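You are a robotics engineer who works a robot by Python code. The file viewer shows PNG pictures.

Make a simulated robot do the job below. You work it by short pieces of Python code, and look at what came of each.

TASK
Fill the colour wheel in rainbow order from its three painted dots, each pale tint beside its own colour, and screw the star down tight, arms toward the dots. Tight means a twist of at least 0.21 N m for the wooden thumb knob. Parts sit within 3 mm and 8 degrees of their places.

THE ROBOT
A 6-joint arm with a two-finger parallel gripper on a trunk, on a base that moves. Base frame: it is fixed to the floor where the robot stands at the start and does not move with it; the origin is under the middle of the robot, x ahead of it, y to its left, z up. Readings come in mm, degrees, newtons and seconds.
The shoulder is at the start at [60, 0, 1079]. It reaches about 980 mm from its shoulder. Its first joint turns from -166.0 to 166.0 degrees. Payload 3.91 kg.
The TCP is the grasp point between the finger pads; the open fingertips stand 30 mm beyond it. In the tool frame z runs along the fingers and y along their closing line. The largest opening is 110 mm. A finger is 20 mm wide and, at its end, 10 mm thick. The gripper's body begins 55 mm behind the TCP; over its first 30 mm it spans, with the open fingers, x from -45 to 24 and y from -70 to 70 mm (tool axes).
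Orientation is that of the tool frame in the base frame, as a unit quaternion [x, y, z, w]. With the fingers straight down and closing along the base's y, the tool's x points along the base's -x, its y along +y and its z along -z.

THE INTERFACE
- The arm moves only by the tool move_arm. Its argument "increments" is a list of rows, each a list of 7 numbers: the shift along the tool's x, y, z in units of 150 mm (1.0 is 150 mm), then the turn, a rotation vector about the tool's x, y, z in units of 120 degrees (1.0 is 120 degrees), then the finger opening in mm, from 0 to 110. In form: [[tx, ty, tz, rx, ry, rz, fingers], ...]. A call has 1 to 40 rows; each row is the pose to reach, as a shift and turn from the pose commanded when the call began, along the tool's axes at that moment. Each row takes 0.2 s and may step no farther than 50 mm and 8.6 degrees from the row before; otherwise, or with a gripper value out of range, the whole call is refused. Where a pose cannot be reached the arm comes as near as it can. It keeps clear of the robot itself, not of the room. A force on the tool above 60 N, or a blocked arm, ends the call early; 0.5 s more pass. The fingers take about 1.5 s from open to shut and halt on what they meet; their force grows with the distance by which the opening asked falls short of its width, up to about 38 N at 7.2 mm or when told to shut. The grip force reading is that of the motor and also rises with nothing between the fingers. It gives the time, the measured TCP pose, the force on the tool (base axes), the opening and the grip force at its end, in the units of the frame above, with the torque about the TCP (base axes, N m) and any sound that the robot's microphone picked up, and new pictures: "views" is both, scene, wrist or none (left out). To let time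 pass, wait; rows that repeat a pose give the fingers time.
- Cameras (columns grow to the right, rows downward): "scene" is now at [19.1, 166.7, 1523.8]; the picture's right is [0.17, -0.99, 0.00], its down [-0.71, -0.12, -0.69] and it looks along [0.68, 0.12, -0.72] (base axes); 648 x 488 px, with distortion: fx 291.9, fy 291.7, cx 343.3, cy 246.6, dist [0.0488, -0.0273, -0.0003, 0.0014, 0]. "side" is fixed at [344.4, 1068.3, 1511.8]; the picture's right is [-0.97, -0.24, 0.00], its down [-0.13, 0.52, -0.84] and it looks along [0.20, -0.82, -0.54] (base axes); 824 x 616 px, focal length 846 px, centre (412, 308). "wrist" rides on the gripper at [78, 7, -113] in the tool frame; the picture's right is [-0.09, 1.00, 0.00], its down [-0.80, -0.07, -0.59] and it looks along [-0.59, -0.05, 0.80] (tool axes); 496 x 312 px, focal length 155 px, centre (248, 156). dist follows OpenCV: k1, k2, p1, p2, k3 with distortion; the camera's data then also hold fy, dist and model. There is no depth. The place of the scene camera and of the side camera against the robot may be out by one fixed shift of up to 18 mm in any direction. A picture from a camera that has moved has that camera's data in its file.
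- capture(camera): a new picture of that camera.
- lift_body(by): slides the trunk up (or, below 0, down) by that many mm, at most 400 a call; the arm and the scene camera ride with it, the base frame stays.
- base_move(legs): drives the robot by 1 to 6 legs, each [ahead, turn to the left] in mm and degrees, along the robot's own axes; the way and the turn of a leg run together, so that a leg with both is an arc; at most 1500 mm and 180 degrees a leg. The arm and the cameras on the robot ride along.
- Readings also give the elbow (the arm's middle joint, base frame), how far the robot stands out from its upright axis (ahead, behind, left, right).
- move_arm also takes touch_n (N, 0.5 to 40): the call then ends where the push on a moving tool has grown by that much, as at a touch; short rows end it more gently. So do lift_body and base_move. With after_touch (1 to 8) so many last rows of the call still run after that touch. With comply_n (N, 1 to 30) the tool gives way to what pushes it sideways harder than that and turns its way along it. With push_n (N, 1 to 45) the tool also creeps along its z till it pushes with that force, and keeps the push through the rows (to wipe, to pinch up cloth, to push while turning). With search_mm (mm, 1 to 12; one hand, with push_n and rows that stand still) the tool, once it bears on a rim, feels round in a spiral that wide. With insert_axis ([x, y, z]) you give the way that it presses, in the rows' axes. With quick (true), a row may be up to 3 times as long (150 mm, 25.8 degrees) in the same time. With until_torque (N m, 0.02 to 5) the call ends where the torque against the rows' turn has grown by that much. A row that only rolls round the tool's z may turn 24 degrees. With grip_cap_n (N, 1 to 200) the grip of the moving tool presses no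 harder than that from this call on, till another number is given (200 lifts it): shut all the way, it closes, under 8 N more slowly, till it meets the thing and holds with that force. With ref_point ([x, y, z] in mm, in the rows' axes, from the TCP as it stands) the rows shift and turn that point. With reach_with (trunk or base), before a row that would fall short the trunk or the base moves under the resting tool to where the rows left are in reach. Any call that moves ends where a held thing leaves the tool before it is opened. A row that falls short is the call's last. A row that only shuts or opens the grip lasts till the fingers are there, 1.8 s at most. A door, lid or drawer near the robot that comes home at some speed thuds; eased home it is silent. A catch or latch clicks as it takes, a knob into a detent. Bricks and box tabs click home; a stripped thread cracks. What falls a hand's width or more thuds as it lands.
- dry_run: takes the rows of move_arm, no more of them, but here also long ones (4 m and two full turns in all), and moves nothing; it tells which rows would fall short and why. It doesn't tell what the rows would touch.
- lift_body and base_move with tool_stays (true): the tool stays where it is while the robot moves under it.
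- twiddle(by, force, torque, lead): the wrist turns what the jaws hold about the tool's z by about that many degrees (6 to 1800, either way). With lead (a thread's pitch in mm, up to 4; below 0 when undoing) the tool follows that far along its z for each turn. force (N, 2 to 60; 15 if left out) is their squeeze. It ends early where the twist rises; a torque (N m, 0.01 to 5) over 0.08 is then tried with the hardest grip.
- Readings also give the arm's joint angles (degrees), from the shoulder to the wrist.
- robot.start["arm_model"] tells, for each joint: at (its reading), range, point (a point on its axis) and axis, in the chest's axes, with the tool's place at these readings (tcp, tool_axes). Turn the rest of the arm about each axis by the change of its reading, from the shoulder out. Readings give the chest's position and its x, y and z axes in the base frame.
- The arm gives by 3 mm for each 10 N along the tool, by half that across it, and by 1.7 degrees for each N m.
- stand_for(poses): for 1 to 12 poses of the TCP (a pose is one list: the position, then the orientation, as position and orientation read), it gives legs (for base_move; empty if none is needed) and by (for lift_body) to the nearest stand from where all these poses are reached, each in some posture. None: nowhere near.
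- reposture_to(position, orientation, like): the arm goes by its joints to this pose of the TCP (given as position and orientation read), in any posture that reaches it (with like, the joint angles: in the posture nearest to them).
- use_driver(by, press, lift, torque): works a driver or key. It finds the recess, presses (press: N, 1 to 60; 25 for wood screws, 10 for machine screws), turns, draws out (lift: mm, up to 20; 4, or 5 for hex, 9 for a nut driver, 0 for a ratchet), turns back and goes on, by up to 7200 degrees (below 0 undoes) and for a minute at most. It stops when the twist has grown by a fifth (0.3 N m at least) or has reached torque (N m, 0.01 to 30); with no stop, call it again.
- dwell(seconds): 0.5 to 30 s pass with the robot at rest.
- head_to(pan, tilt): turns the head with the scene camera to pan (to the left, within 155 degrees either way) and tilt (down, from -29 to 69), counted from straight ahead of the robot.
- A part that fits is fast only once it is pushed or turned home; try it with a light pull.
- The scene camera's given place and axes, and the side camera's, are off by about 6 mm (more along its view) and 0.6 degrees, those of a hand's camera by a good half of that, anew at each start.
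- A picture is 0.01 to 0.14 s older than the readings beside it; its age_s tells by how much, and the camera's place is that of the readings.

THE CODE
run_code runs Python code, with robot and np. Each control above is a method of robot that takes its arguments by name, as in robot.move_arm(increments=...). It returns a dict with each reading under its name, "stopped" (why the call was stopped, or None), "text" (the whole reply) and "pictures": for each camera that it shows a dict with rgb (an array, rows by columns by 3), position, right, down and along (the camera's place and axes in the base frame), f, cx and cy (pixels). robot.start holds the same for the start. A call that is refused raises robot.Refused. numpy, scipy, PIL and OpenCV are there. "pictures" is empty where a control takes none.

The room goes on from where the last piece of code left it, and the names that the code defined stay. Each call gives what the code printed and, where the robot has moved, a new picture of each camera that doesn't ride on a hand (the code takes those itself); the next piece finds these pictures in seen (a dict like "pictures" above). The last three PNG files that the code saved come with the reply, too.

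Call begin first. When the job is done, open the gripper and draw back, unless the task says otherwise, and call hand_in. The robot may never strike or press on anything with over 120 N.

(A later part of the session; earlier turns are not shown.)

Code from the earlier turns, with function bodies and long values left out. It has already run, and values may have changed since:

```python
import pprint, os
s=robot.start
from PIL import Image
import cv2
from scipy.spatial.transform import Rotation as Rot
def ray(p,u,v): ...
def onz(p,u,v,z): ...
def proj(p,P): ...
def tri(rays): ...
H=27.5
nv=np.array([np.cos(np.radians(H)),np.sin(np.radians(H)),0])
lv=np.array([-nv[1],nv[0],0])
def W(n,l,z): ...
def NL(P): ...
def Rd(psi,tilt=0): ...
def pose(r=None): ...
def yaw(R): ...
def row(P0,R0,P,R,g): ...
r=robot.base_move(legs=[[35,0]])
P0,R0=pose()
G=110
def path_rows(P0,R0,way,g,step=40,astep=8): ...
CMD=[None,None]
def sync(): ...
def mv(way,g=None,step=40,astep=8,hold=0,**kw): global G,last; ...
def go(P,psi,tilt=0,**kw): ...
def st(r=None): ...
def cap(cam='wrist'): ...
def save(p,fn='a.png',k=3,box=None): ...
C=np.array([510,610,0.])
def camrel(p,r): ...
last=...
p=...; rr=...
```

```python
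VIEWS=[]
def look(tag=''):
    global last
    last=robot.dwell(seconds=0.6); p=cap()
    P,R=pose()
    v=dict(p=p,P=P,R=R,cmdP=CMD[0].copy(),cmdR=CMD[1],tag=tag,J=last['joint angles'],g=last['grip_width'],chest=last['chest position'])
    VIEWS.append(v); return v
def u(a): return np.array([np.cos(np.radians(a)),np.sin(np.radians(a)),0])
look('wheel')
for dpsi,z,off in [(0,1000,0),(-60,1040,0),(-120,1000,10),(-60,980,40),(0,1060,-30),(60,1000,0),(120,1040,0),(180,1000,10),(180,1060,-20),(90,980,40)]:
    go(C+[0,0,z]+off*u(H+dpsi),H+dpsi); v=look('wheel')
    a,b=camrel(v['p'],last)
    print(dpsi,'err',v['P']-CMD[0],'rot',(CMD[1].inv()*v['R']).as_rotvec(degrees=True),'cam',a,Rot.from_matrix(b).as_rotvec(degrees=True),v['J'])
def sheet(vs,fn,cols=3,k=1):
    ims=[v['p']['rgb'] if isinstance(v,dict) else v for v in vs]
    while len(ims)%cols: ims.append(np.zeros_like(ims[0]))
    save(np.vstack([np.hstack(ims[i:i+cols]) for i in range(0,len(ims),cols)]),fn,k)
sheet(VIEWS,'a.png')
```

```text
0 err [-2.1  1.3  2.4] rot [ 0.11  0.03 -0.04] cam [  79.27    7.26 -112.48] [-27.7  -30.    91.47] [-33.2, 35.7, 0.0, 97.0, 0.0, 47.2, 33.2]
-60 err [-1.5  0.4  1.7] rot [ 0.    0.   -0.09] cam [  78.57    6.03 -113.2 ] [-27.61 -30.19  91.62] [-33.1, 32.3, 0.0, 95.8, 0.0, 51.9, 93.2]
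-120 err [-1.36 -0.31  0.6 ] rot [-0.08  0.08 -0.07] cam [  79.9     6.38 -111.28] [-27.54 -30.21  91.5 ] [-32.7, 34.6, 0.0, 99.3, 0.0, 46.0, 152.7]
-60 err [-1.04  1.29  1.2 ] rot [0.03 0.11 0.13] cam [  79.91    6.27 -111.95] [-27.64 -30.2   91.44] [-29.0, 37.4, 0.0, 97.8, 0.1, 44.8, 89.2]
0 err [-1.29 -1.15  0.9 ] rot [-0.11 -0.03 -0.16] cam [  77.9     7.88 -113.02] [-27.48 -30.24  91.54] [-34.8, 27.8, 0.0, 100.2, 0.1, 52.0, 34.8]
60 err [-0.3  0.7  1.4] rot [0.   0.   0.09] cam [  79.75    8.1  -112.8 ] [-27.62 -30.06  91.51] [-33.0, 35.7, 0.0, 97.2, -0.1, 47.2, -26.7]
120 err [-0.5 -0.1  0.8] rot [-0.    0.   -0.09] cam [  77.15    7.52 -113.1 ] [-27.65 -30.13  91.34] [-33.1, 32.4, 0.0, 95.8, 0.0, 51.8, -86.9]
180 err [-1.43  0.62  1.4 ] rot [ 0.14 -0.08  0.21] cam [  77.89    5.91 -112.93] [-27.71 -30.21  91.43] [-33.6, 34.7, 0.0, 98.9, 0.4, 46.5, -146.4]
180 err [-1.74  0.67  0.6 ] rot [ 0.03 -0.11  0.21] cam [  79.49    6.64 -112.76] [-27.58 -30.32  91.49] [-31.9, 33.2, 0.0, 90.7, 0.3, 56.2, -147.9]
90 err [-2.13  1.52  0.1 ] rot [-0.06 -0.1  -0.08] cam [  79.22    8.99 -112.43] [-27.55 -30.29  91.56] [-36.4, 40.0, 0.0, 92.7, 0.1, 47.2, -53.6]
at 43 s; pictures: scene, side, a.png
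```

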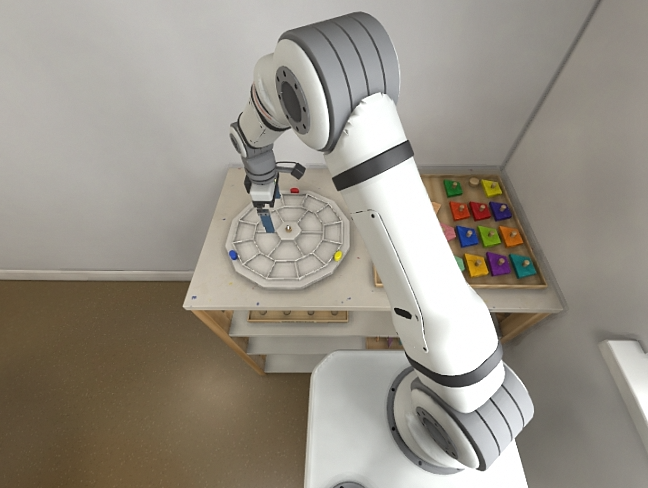

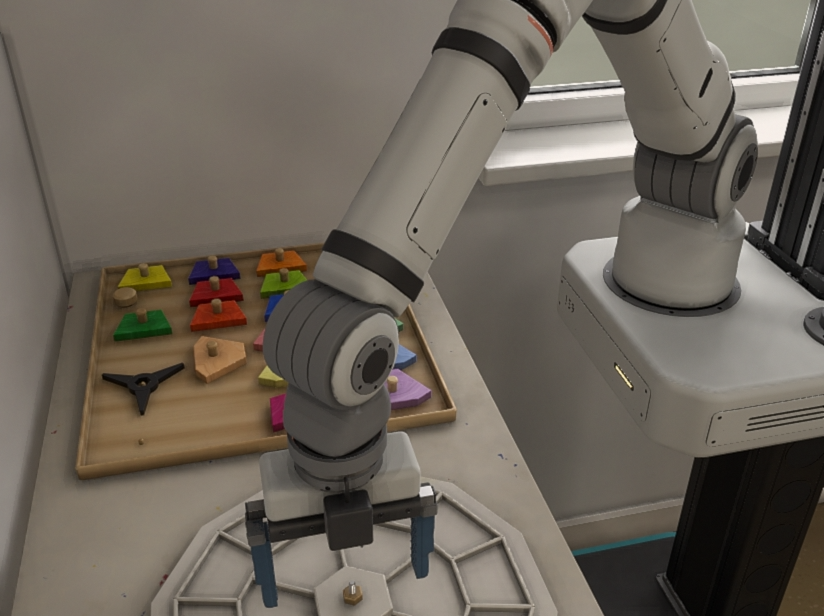

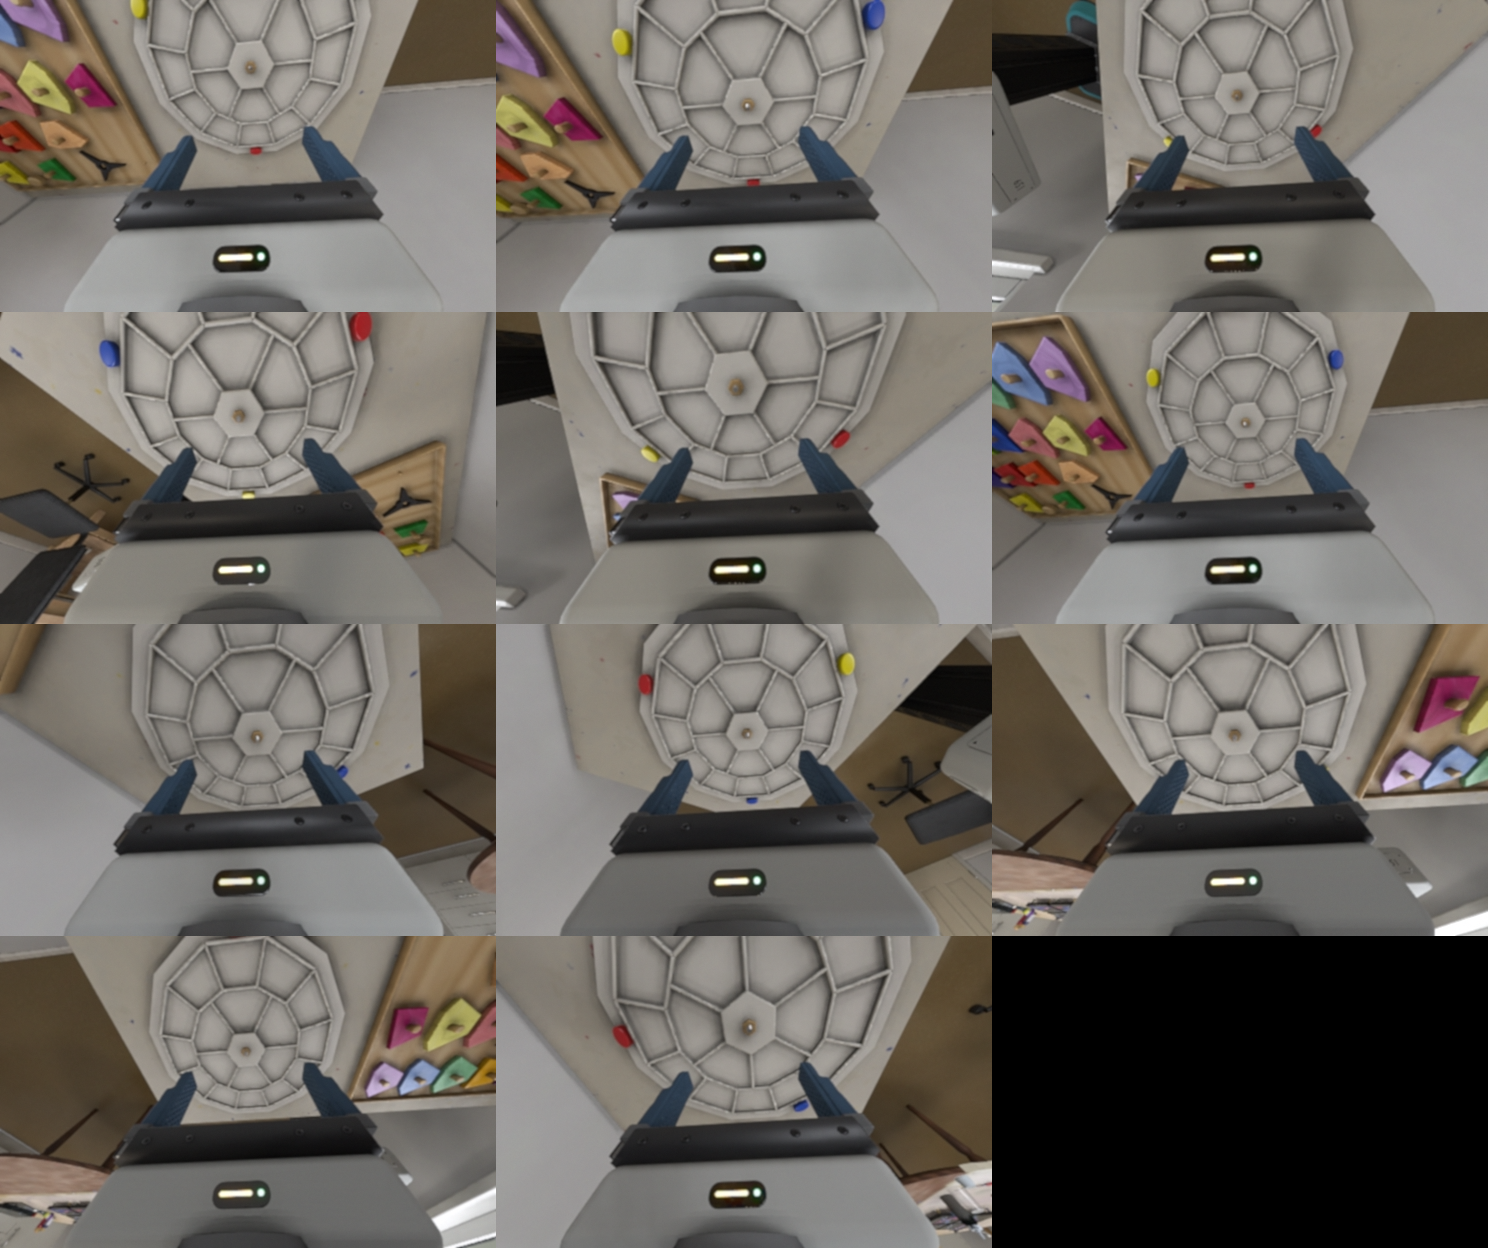

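```python
from scipy import ndimage as ndi
from scipy.optimize import least_squares, minimize
def camRT(p):
    Rc=np.stack([p['right'],p['down'],p['along']],1); U,_,Vt=np.linalg.svd(Rc); return np.array(p['position'],float),U@Vt
T0=np.mean([v['R'].inv().apply(v['p']['position']-v['P']) for v in VIEWS],0)
RC0=Rot.from_matrix([v['R'].as_matrix().T@camRT(v['p'])[1] for v in VIEWS]).mean()
print(T0,RC0.as_matrix().T)
def toolfromcam(p):
    t,Rc=camRT(p); R=Rot.from_matrix(Rc)*RC0.inv(); return t-R.apply(T0),R
for v in VIEWS:
    P,R=toolfromcam(v['p']); print(P-v['cmdP'],(v['cmdR'].inv()*R).as_rotvec(degrees=True),'|',v['P']-v['cmdP'])
def ortho(p,c,z,half,res=0.5,ang=H):
    n=int(2*half/res); a=(np.arange(n)-(n-1)/2)*res
    X,Y=np.meshgrid(a,a)
    up=u(ang); rt=u(ang-90)
    P=np.array([c[0],c[1],z])+X[...,None]*rt-Y[...,None]*up
    uv=proj(p,P.reshape(-1,3)).reshape(n,n,2).astype(np.float32)-0.5
    return cv2.remap(p['rgb'],uv[...,0],uv[...,1],cv2.INTER_CUBIC)
sheet([ortho(VIEWS[i]['p'],C,885,200,0.8) for i in (1,3,5,6,7,9)],'a.png')
```

```text
[  78.91    7.17 -112.66] [[-0.09  1.    0.  ]
 [-0.8  -0.07 -0.59]
 [-0.59 -0.05  0.8 ]]
[-2.87  0.94  0.22] [ 0.05  0.02 -0.19] | [-2.38  0.03 -0.4 ]
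[-2.73  1.51  2.13] [-0.03  0.08 -0.11] | [-2.1  1.3  2.4]
[-1.92 -0.83  2.23] [-0.03  0.01  0.04] | [-1.5  0.4  1.7]
[-2.27  0.79 -0.82] [-0.02  0.12 -0.03] | [-1.36 -0.31  0.6 ]
[-2.3   1.06  0.54] [0.04 0.08 0.1 ] | [-1.04  1.29  1.2 ]
[-0.68 -0.39  1.2 ] [-0.01  0.03 -0.06] | [-1.29 -1.15  0.9 ]
[-1.44 -0.21  1.45] [-0.08  0.06  0.08] | [-0.3  0.7  1.4]
[-2.31  0.39  1.25] [-0.01 -0.01 -0.23] | [-0.5 -0.1  0.8]
[-3.01  1.1   1.79] [ 0.12 -0.17  0.16] | [-1.43  0.62  1.4 ]
[-1.7   1.59  0.8 ] [ 0.13 -0.18  0.26] | [-1.74  0.67  0.6 ]
[-3.33  0.57 -0.09] [ 0.02 -0.12  0.04] | [-2.13  1.52  0.1 ]
at 43 s; pictures: a.png
```

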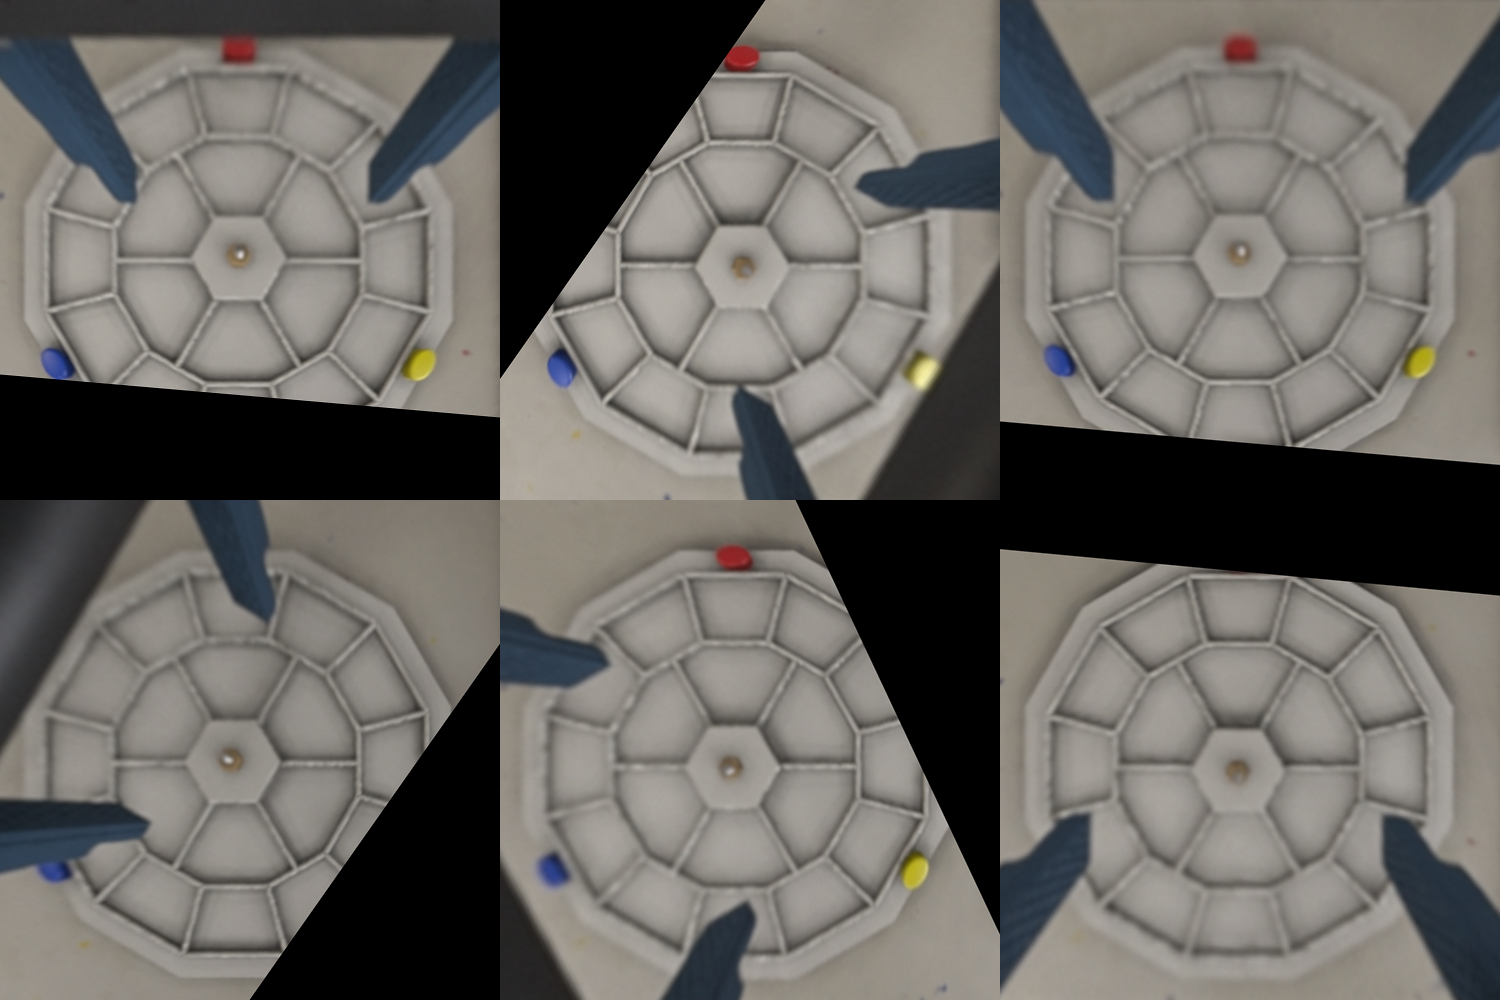

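```python
F=155.1
# robot mask in wrist image (open fingers)
med=np.median(np.stack([v['p']['rgb'] for v in VIEWS]),0).astype(np.uint8)
mask_open=np.zeros((312,496),np.uint8)
cv2.fillPoly(mask_open,[np.array([[60,312],[110,215],[122,195],[140,182],[163,148],[186,131],[196,133],[201,152],[188,182],[316,177],[298,143],[302,122],[318,121],[338,138],[367,174],[382,186],[392,220],[446,312]])],1)
def wheel_segs(g,inner=True,outer=True):
    cx,cy,z,th,a1,a2=g[:6]; c=np.array([cx,cy,z]); segs=[]
    k15=1/np.cos(np.radians(15))
    for k in range(12):
        A=th+30*k
        segs.append((c+a2*k15*u(A-15),c+a2*k15*u(A+15)))
        segs.append((c+a1*k15*u(A-15),c+a1*k15*u(A+15)))
        segs.append((c+a1*k15*u(A+15),c+a2*k15*u(A+15)))
    for k in range(6):
        A=th+30+60*k
        segs.append((c+38*u(A),c+a1*u(A)))
    return segs
FR=np.array([.2,.32,.68,.8,.5])
def wheel_pts(g):
    sg=wheel_segs(g); P=[];Dd=[]
    for a,b in sg:
        for f in FR: P.append(a+(b-a)*f); Dd.append((b-a)/np.linalg.norm(b-a))
    return np.array(P),np.array(Dd)
def pj(t,Rc,P,f=None):
    Q=(P-t)@Rc; f=f or F
    return np.stack([Q[:,0]/Q[:,2]*f+247.5,Q[:,1]/Q[:,2]*f+155.5],1)
def samp(img,uv): return ndi.map_coordinates(img,[uv[...,1],uv[...,0]],order=3,mode='nearest')
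def ridge_obs(rgb,t,Rc,g,rng=3,mask=mask_open):
    gray=rgb.astype(float).mean(2)
    P,Dd=wheel_pts(g); uv=pj(t,Rc,P); tv=pj(t,Rc,P+Dd)-uv; tv/=np.linalg.norm(tv,axis=1)[:,None]; nn=np.stack([-tv[:,1],tv[:,0]],1)
    ss=np.arange(-rng-4,rng+4.01,0.1); tt=np.arange(-2,2.1,1)
    pts=uv[:,None,None,:]+ss[None,:,None,None]*nn[:,None,None,:]+tt[None,None,:,None]*tv[:,None,None,:]
    prof=samp(gray,pts).mean(2)
    d2=-ndi.gaussian_filter1d(prof,9,axis=1,order=2)*100
    d2[:,np.abs(ss)>rng]=-1e9
    i=d2.argmax(1); sc=d2.max(1)
    o=uv+ss[i][:,None]*nn
    ok=(uv[:,0]>6)&(uv[:,0]<490)&(uv[:,1]>5)&(uv[:,1]<300)&(np.abs(ss[i])<rng-.15)&(sc>3)
    ok&=ndi.map_coordinates(ndi.binary_dilation(mask,iterations=3).astype(float),[uv[:,1],uv[:,0]],order=0,mode='nearest')<.5
    ok&=np.linalg.norm(P-t,axis=1)<330
    return np.where(ok)[0],o[ok],nn[ok]
g0=np.array([*(C[:2]+(-10*nv+9*lv)[:2]),885,H+.5,97.5,152])
poses=[];obs=[]
for v in VIEWS:
    t,Rc=camRT(v['p'])
    # coarse shift search
    gray=v['p']['rgb'].astype(float).mean(2); L=-ndi.gaussian_laplace(gray,1.3)*(1-ndi.binary_dilation(mask_open,iterations=3))
    P,_=wheel_pts(g0); best=max(((ndi.map_coordinates(L,pj(t+[dx,dy,dz],Rc,P)[:,::-1].T,order=1).sum(),dx,dy,dz) for dx in range(-10,11,2) for dy in range(-10,11,2) for dz in range(-6,7,3)))
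    t=t+best[1:]
    for it in range(4):
        ix,o,nn=ridge_obs(v['p']['rgb'],t,Rc,g0,3 if it<2 else 2)
        f=lambda x:((pj(t+x[:3],Rc@Rot.from_rotvec(x[3:]/100).as_matrix(),P[ix])-o)*nn).sum(1)
        x=least_squares(f,np.zeros(6),loss='soft_l1',f_scale=.3); t=t+x.x[:3]; Rc=Rc@Rot.from_rotvec(x.x[3:]/100).as_matrix()
    poses.append((t,Rc)); obs.append((ix,o,nn)); print(best[1:],len(ix),x.fun.std())
def cam_from_tool(P,R,he): return P+R.apply(T0+he[:3]),(R*RC0*Rot.from_rotvec(he[3:6],degrees=True)).as_matrix()
def toolpose(v,src):
    if src=='cmd': return v['cmdP'],v['cmdR']
    if src=='read': return v['P'],v['R']
    if src=='cam': return toolfromcam(v['p'])
    a,Ra=toolfromcam(v['p']); return (a+v['P'])/2,Rot.concatenate([Ra,v['R']]).mean()
RES={}
for src in ('cmd','read','cam','avg'):
    tp=[toolpose(v,src) for v in VIEWS]
    def f(x):
        P,_=wheel_pts(x[:6]); out=[]
        for (Pt,Rt),(ix,o,nn) in zip(tp,obs):
            t,Rc=cam_from_tool(Pt,Rt,x[6:12]); out.append(((pj(t,Rc,P[ix])-o)*nn).sum(1))
        return np.concatenate(out+[[x[8]*0.3]])
    x=least_squares(f,np.r_[g0,np.zeros(6)],loss='soft_l1',f_scale=.3); RES[src]=x.x
    print(src,x.x,x.fun.std())
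```

```text
(0, -2, -3) 120 0.19646038827314613
(0, 0, -3) 157 0.28420324196383073
(0, 2, -3) 150 0.1929530637058454
(2, 2, -3) 156 0.21962742760733023
(0, 2, -3) 127 0.2336179084440939
(-2, 0, -3) 108 0.1899546009542635
(2, -2, -3) 152 0.24598653377427515
(4, 0, -3) 146 0.2001879569253614
(4, 2, -3) 150 0.23552484372712498
(4, 2, -3) 109 0.19654983565723524
(4, -2, -3) 133 0.25088052095532637
cmd [497.77 612.24 884.88  26.85  98.43 152.63   1.36   1.23  -0.     0.28  -0.46   0.35] 0.42173410781868637
read [496.33 612.54 887.2   27.86  98.17 152.12   2.88  -0.53  -0.24  -0.07   0.28  -0.41] 0.4026724721763322
cam [495.16 612.56 885.09  28.16  98.81 153.22   1.29  -0.64  -0.47   0.42   0.38  -0.66] 0.387369905801892
avg [495.77 612.59 886.38  27.94  98.38 152.51   1.99  -0.51  -0.35   0.17   0.29  -0.47] 0.2916596108767159
at 43 s; pictures: none, as the robot has not moved
```

```python
def bundle(VS,obs,x0,sp=0.45,sr=0.07,freef=False):
    tp=[toolpose(v,'avg') for v in VS]; n=len(VS)
    def f(x):
        P,_=wheel_pts(x[:6]); out=[]
        for i,((Pt,Rt),(ix,o,nn)) in enumerate(zip(tp,obs)):
            d=x[13+6*i:19+6*i]
            t,Rc=cam_from_tool(Pt+d[:3],Rt*Rot.from_rotvec(d[3:],degrees=True),x[6:12]); r_=((pj(t,Rc,P[ix],F+x[12])-o)*nn).sum(1)/0.4
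            out.append(np.sign(r_)*np.sqrt(2*(np.sqrt(1+r_**2)-1)))
            out.append(np.r_[d[:3]/sp,d[3:]/sr])
        return np.concatenate(out+[[x[8]/3,x[12]/(2 if freef else .01)]])
    x=least_squares(f,np.r_[x0,0,np.zeros(6*n)])
    cov=np.linalg.inv(x.jac.T@x.jac)
    tr=[(Pt+x.x[13+6*i:16+6*i],Rt*Rot.from_rotvec(x.x[16+6*i:19+6*i],degrees=True)) for i,(Pt,Rt) in enumerate(tp)]
    return x.x[:13],np.sqrt(np.diag(cov))[:13],tr
for ff in (True,False):
    X,sd,tr=bundle(VIEWS,obs,RES['avg'],freef=ff); print(X,'\n',sd)
for v,(P,R) in zip(VIEWS,tr):
    print(P-v['cmdP'],(v['cmdR'].inv()*R).as_rotvec(degrees=True),'| read',P-v['P'],'| cam',P-toolfromcam(v['p'])[0])
```

```text
[495.81 612.53 886.    28.02  98.39 152.58   1.54  -0.7    0.01   0.25   0.34  -0.53  -0.18] 
 [0.16 0.18 3.16 0.38 0.39 0.61 0.41 0.52 3.   0.05 0.23 0.31 0.24]
[495.82 612.53 885.96  28.03  98.34 152.5    1.69  -0.69   0.01   0.24   0.34  -0.54  -0.  ] 
 [0.16 0.18 3.15 0.38 0.39 0.6  0.36 0.52 3.   0.05 0.23 0.31 0.01]
[-2.52  0.5   0.28] [ 0.09  0.01 -0.1 ] | read [-0.14  0.47  0.68] | cam [ 0.35 -0.44  0.06]
[-2.23  1.6   1.51] [ 0.03  0.   -0.1 ] | read [-0.13  0.3  -0.89] | cam [ 0.5   0.09 -0.62]
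[-1.56 -0.33  1.99] [-0.03 -0.    0.01] | read [-0.06 -0.73  0.29] | cam [ 0.36  0.5  -0.24]
[-1.94  0.32  0.63] [-0.04  0.14 -0.07] | read [-0.57  0.63  0.03] | cam [ 0.34 -0.48  1.45]
[-1.61  1.26  0.8 ] [0.02 0.07 0.11] | read [-0.58 -0.03 -0.4 ] | cam [0.68 0.2  0.26]
[-1.42 -0.62  0.98] [-0.08  0.02 -0.12] | read [-0.13  0.53  0.08] | cam [-0.74 -0.23 -0.22]
[-0.66  0.15  1.21] [-0.    0.06  0.1 ] | read [-0.36 -0.55 -0.19] | cam [ 0.78  0.36 -0.24]
[-1.8   0.31  0.76] [-0.03  0.   -0.11] | read [-1.3   0.41 -0.04] | cam [ 0.51 -0.08 -0.49]
[-2.09  0.5   1.29] [ 0.09 -0.12  0.12] | read [-0.66 -0.12 -0.11] | cam [ 0.92 -0.6  -0.5 ]
[-1.99  1.51  0.89] [ 0.13 -0.14  0.2 ] | read [-0.25  0.84  0.29] | cam [-0.29 -0.08  0.08]
[-2.35  0.55  0.37] [-0.02 -0.11  0.04] | read [-0.22 -0.97  0.27] | cam [ 0.98 -0.02  0.46]
at 43 s; pictures: none, as the robot has not moved
```

```python
WG=X[:6].copy(); HE=X[6:12].copy(); C=np.r_[WG[:2],0]
n0=len(VIEWS)
for dpsi,tilt,z,dn,dl in [(90,0,1000,-100,40),(0,0,1000,0,120),(0,25,1020,-20,0),(0,-20,1020,80,0),(0,0,1010,120,0),(0,0,1000,-70,0),(0,25,1010,20,-60),(0,0,1000,20,-130)]:
    go(C+[0,0,z]+dn*nv+dl*lv,H+dpsi,tilt); v=look('wheel')
    print(v['P']-CMD[0],v['J'])
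sheet(VIEWS[n0:],'a.png')
def campose(v,src='avg'):
    return cam_from_tool(*toolpose(v,src),HE)
def fit_view(v,t=None,Rc=None,mask=mask_open):
    if t is None: t,Rc=campose(v)
    P,_=wheel_pts(WG)
    for it in range(3):
        ix,o,nn=ridge_obs(v['p']['rgb'],t,Rc,WG,3 if it<2 else 2,mask)
        f=lambda x:np.r_[((pj(t+x[:3],Rc@Rot.from_rotvec(x[3:]/100).as_matrix(),P[ix])-o)*nn).sum(1),x*0.05]
        x=least_squares(f,np.zeros(6),loss='soft_l1',f_scale=.3); t=t+x.x[:3]; Rc=Rc@Rot.from_rotvec(x.x[3:]/100).as_matrix()
    return t,Rc,(ix,o,nn),x.fun.std()
obs=[fit_view(v)[2] for v in VIEWS]
X,sd,tr=bundle(VIEWS,obs,np.r_[WG,HE]); print(X,'\n',sd)
for v,(P,R) in zip(VIEWS,tr):
    print(P-v['cmdP'],(v['cmdR'].inv()*R).as_rotvec(degrees=True),'| read',P-v['P'],'| cam',P-toolfromcam(v['p'])[0])
```

```text
[-1.15 -1.44  2.1 ] [-44.7, 29.3, 0.0, 109.0, 0.2, 41.6, -45.3]
[-2.31  0.23  0.7 ] [-43.5, 44.4, 0.0, 80.4, 0.1, 55.3, 43.3]
[-3.88 -0.3  -0.7 ] [-31.1, 41.8, 0.0, 85.6, 13.1, 74.9, 25.1]
[-2.08 -1.27  0.5 ] [-33.8, 35.2, 0.0, 96.5, -20.6, 33.0, 49.7]
[-1.06  0.06  1.2 ] [-28.5, 47.2, 0.0, 73.2, 0.1, 59.5, 28.5]
[-2.63 -0.91  1.  ] [-39.1, 28.8, 0.0, 110.1, 0.0, 40.9, 39.1]
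[-0.77 -1.75  3.  ] [-24.1, 43.1, 0.0, 84.4, 10.4, 75.6, 19.5]
[-1.29 -0.16  0.5 ] [-21.1, 30.4, 0.0, 107.0, 0.1, 42.8, 21.0]
[495.81 612.56 883.24  27.5   98.14 152.18   1.62  -0.08   3.28   0.2    0.05  -0.11  -0.  ] 
 [0.13 0.13 0.78 0.09 0.16 0.25 0.22 0.21 0.7  0.04 0.06 0.07 0.01]
[-2.55  0.15  0.23] [ 0.11  0.03 -0.1 ] | read [-0.17  0.12  0.63] | cam [ 0.31 -0.79  0.01]
[-2.28  1.56  1.52] [ 0.03  0.02 -0.1 ] | read [-0.18  0.26 -0.88] | cam [ 0.44  0.05 -0.61]
[-1.63 -0.36  1.94] [-0.02  0.01  0.01] | read [-0.13 -0.76  0.24] | cam [ 0.29  0.47 -0.29]
[-2.03  0.28  0.64] [-0.03  0.15 -0.07] | read [-0.67  0.59  0.04] | cam [ 0.24 -0.52  1.46]
[-1.87  1.    0.88] [0.04 0.08 0.11] | read [-0.83 -0.29 -0.32] | cam [ 0.43 -0.05  0.34]
[-1.6  -0.48  0.91] [-0.1   0.03 -0.11] | read [-0.31  0.67  0.01] | cam [-0.92 -0.09 -0.29]
[-0.76  0.05  1.24] [-0.    0.07  0.11] | read [-0.46 -0.65 -0.16] | cam [ 0.68  0.26 -0.21]
[-1.82  0.17  0.7 ] [-0.03  0.01 -0.12] | read [-1.32  0.27 -0.1 ] | cam [ 0.49 -0.21 -0.55]
[-2.1   0.49  1.3 ] [ 0.1  -0.11  0.12] | read [-0.67 -0.13 -0.1 ] | cam [ 0.92 -0.61 -0.49]
[-1.9   1.32  0.86] [ 0.12 -0.14  0.21] | read [-0.16  0.66  0.26] | cam [-0.2  -0.26  0.06]
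[-2.11  0.54  0.42] [-0.01 -0.09  0.05] | read [ 0.02 -0.98  0.32] | cam [ 1.21 -0.03  0.51]
[-1.76 -1.11  1.14] [-0.11 -0.06 -0.01] | read [-0.61  0.33 -0.96] | cam [ 0.97  0.   -0.42]
[-2.32  0.11  0.91] [ 0.06  0.17 -0.26] | read [-0.01 -0.12  0.21] | cam [-0.61 -0.27 -1.04]
[-3.01  0.27  0.11] [ 0.03  0.12 -0.08] | read [0.87 0.57 0.81] | cam [ 0.77 -0.12 -0.04]
[-1.16 -1.09  1.36] [-0.08 -0.12 -0.1 ] | read [0.92 0.18 0.86] | cam [0.67 0.69 0.75]
[-1.44 -0.14  1.93] [-0.12 -0.03 -0.11] | read [-0.37 -0.19  0.73] | cam [-0.03  0.26 -0.29]
[-3.27 -1.33  0.46] [-0.07 -0.03 -0.12] | read [-0.64 -0.42 -0.54] | cam [-0.6   0.4  -0.34]
[-1.22 -1.14  2.78] [-0.19 -0.22 -0.18] | read [-0.46  0.61 -0.22] | cam [ 0.2  -0.32  0.36]
[-1.23 -0.03  1.05] [-0.03  0.2  -0.08] | read [0.06 0.13 0.55] | cam [-0.11  0.29 -0.31]
at 59 s; pictures: scene, side, a.png
```

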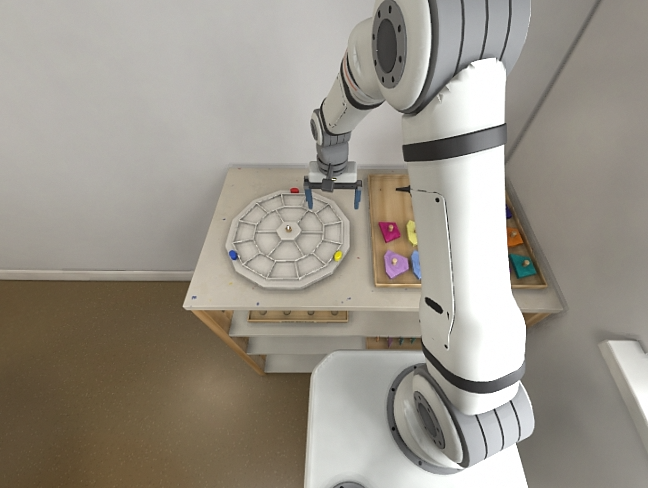

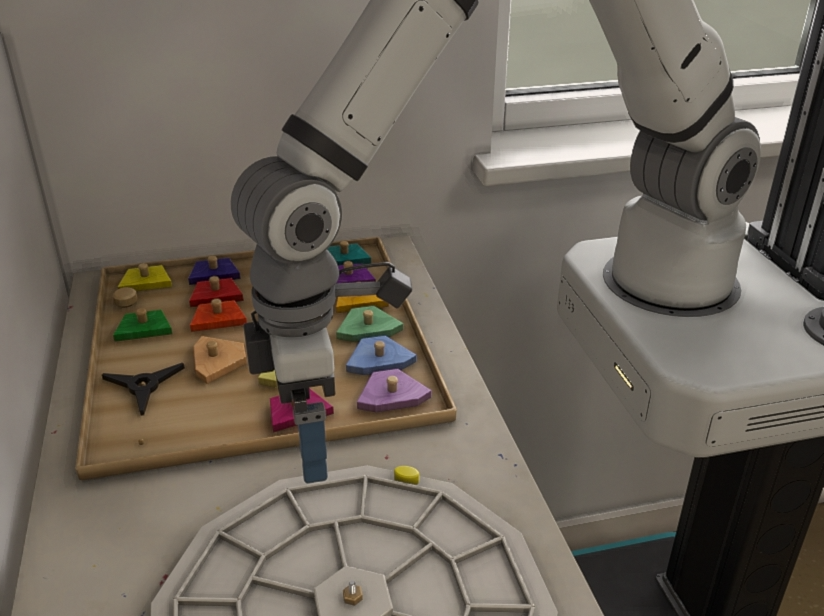

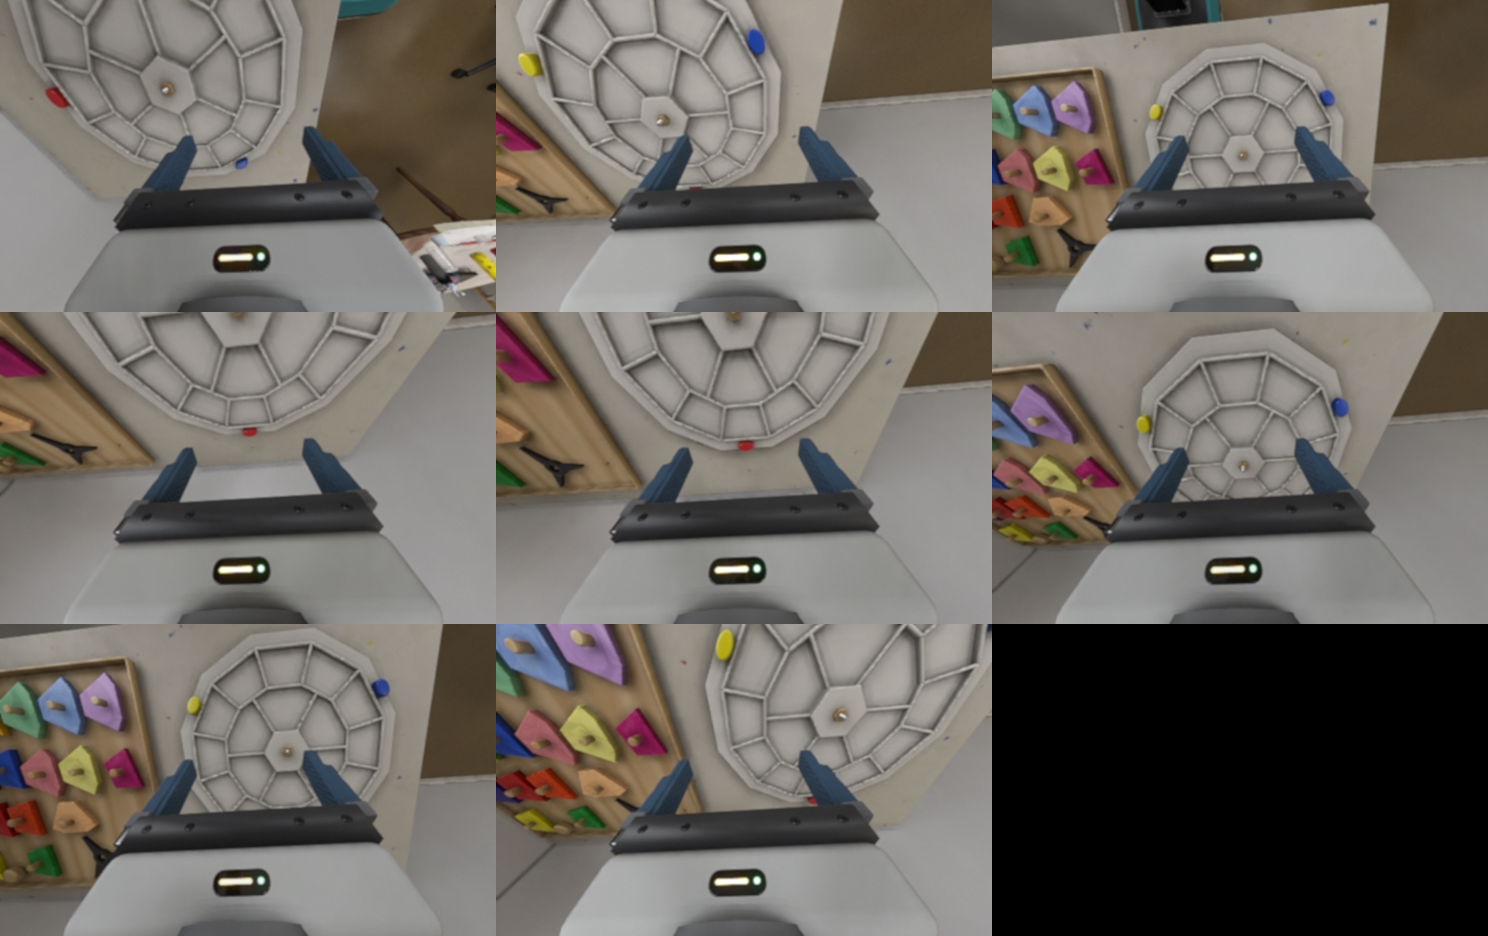

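```python
WG=X[:6].copy(); HE=X[6:12].copy(); C=np.r_[WG[:2],0]
CMD[0]=CMD[0]+np.array([-1.9,0,1.0])
TV=[]
for n,l,dpsi in [(660,-40,0),(770,-40,0),(900,-50,0),(900,-170,0),(900,-280,0),(770,-280,0),(660,-280,0),(660,-170,0),(770,-170,0),(690,-270,-90),(860,-270,-90),(850,-130,-90),(670,-110,-90),(670,-20,90),(670,-170,90),(840,-160,90),(840,-10,90)]:
    go(W(n,l,1000),H+dpsi); v=look('tray'); TV.append(v)
    print(toolpose(v,'avg')[0]-CMD[0],v['J'])
sheet(TV[:9],'a.png'); sheet(TV[9:],'b.png')
```

```text
[0.8  0.53 0.81] [5.8, 18.8, 0.0, 127.8, 0.0, 33.6, -5.8]
[-0.3   2.65 -1.26] [4.3, 30.0, 0.0, 108.2, 0.0, 41.7, -4.3]
[0.46 2.09 0.11] [4.4, 45.3, 0.0, 78.8, 0.0, 55.8, -4.4]
[ 0.37  1.78 -1.49] [14.9, 48.4, 0.0, 73.2, 0.0, 58.4, -14.8]
[ 0.44  1.86 -0.71] [23.7, 54.1, 0.0, 61.7, 0.0, 64.2, -23.7]
[ 0.97  0.42 -1.5 ] [29.0, 38.0, 0.0, 93.3, 0.0, 48.7, -28.9]
[ 0.14  0.09 -1.41] [35.3, 27.7, 0.0, 112.5, 0.0, 39.7, -35.3]
[ 0.38 -1.85  2.08] [23.4, 21.9, 0.0, 122.4, 0.0, 35.7, -23.4]
[ 0.62 -0.48  0.67] [18.7, 32.8, 0.0, 102.8, 0.0, 44.4, -18.7]
[-0.23 -0.03 -0.96] [32.5, 29.8, 0.0, 108.6, 0.4, 41.7, 57.2]
[ 0.87  0.72 -0.98] [24.5, 47.8, 0.0, 74.1, 0.3, 58.1, 65.4]
[ 1.57 -0.02 -2.68] [12.7, 40.9, 0.0, 88.0, 0.4, 51.2, 77.1]
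[ 0.81 -1.21 -0.57] [15.6, 21.2, 0.0, 124.0, 0.5, 34.9, 74.0]
[-0.57 -0.47 -0.58] [2.9, 19.7, 0.0, 126.7, 0.0, 33.5, -92.7]
[ 1.78 -0.09 -0.23] [22.8, 23.2, 0.0, 120.5, 0.0, 36.3, -112.7]
[ 0.14  1.48 -1.91] [15.5, 40.3, 0.0, 89.0, 0.0, 50.7, -105.3]
[ 0.56 -0.61 -1.12] [1.2, 37.6, 0.0, 93.9, 0.0, 48.4, -91.0]
at 95 s; pictures: scene, side, a.png, b.png
```

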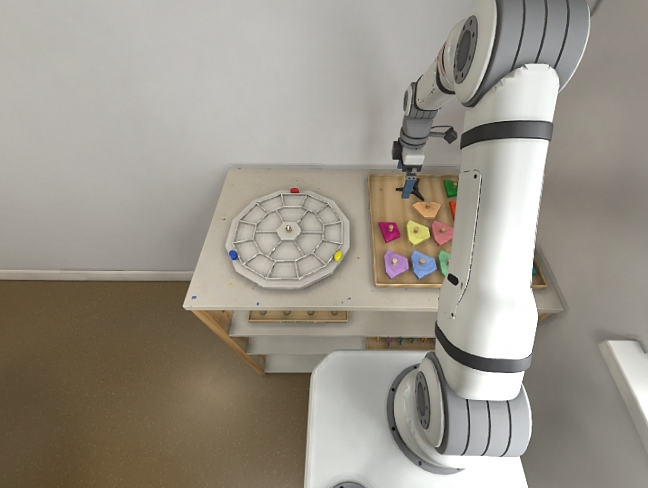

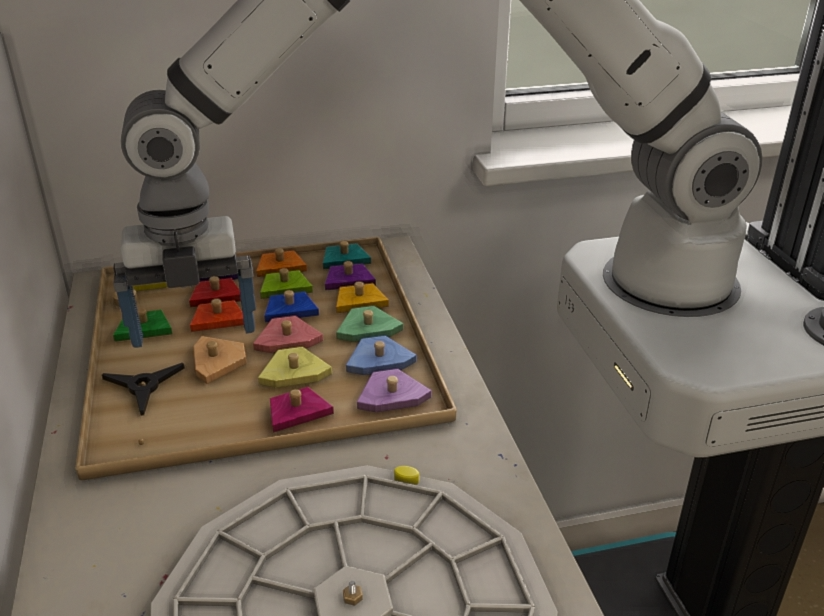

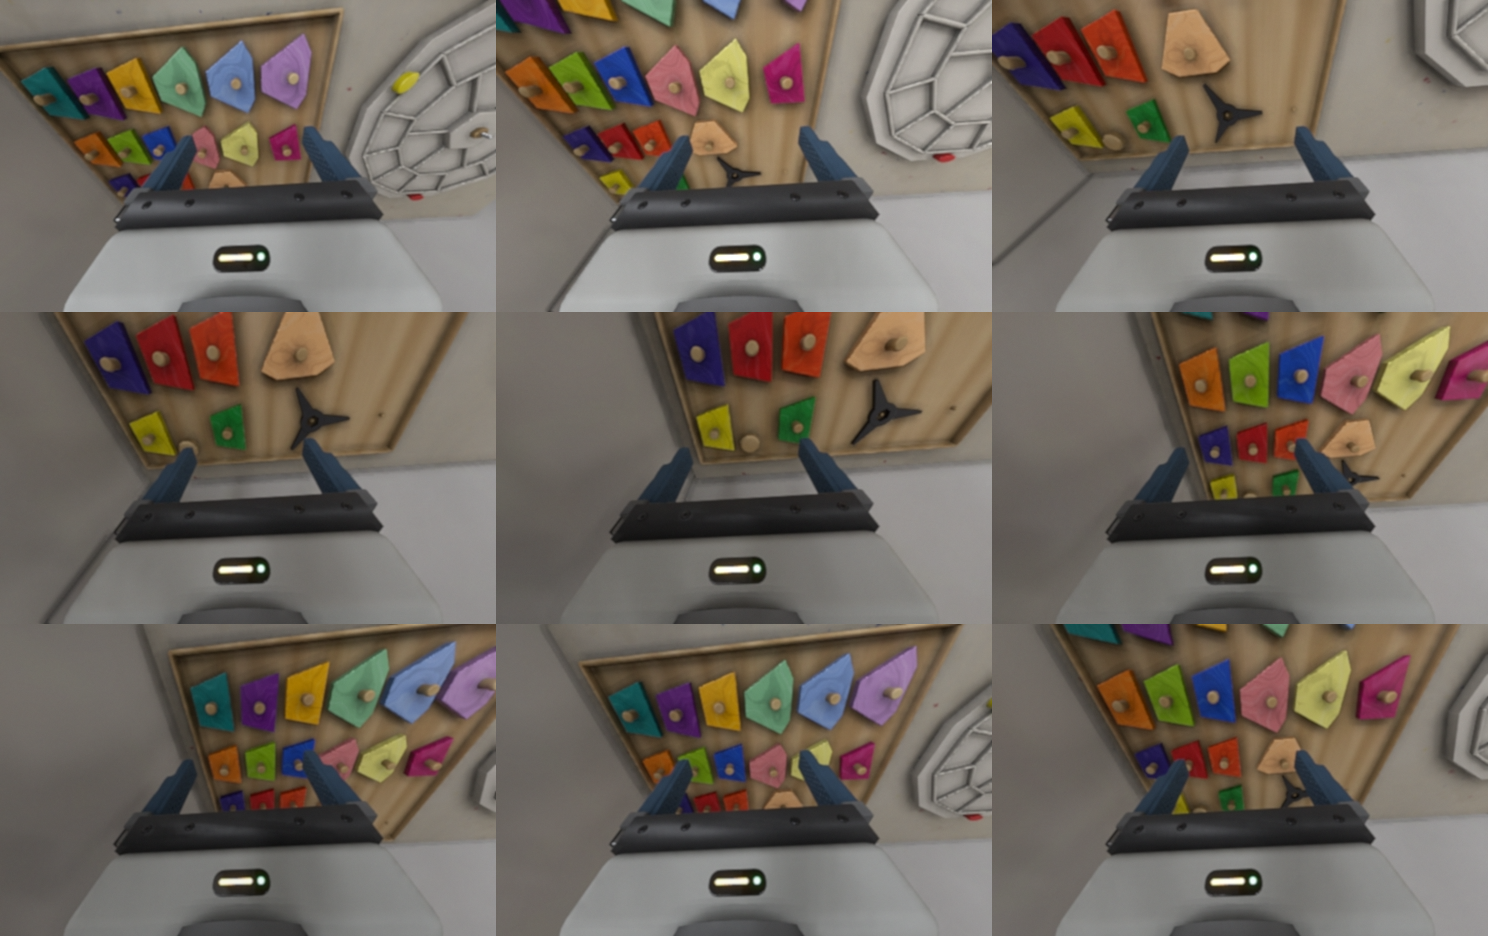

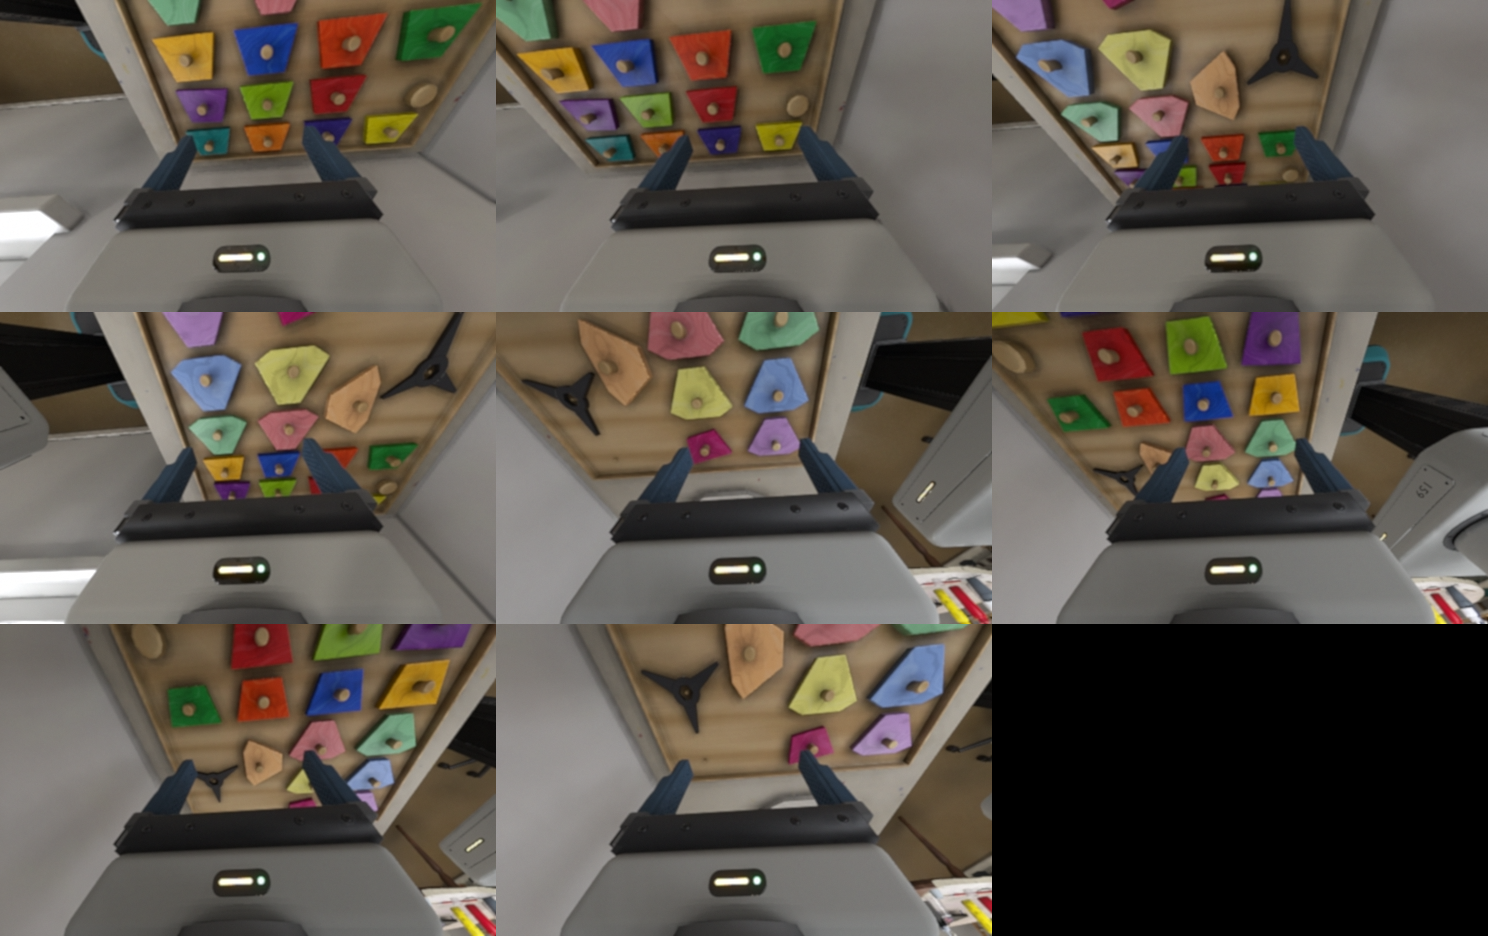

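```python
def ortho2(v,c,z,half,res=0.5,ang=H,tRc=None,mask=mask_open):
    t,Rc=tRc or campose(v)
    n=int(2*half/res); a=(np.arange(n)-(n-1)/2)*res
    Xg,Yg=np.meshgrid(a,a)
    P=(np.array([c[0],c[1],z])+Xg[...,None]*u(ang-90)-Yg[...,None]*u(ang)).reshape(-1,3)
    uv=pj(t,Rc,P).reshape(n,n,2).astype(np.float32)
    dep=((P-t)@Rc[:,2]).reshape(n,n)
    im=cv2.remap(v['p']['rgb'],uv[...,0],uv[...,1],cv2.INTER_CUBIC)
    ok=cv2.remap((1-ndi.binary_dilation(mask,iterations=2)).astype(np.uint8),uv[...,0],uv[...,1],cv2.INTER_NEAREST)*(dep>10)
    d=P-t; cosv=(-d[:,2]/np.linalg.norm(d,axis=1)).reshape(n,n)
    return im,ok,cosv
def mosaic(vs,c,z,half,res,pw=20,**k):
    acc=0;ws=0
    for v in vs:
        im,ok,cs=ortho2(v,c,z,half,res,**k); w=ok*np.clip(cs,0,1)**pw+1e-12; acc=acc+im*w[...,None]; ws=ws+w
    return (acc/ws[...,None]).astype(np.uint8)
TC=W(770,-150,0)
M=mosaic(TV,TC,883,240,0.4); save(M,'a.png',1)
```

```text
at 95 s; pictures: a.png
```

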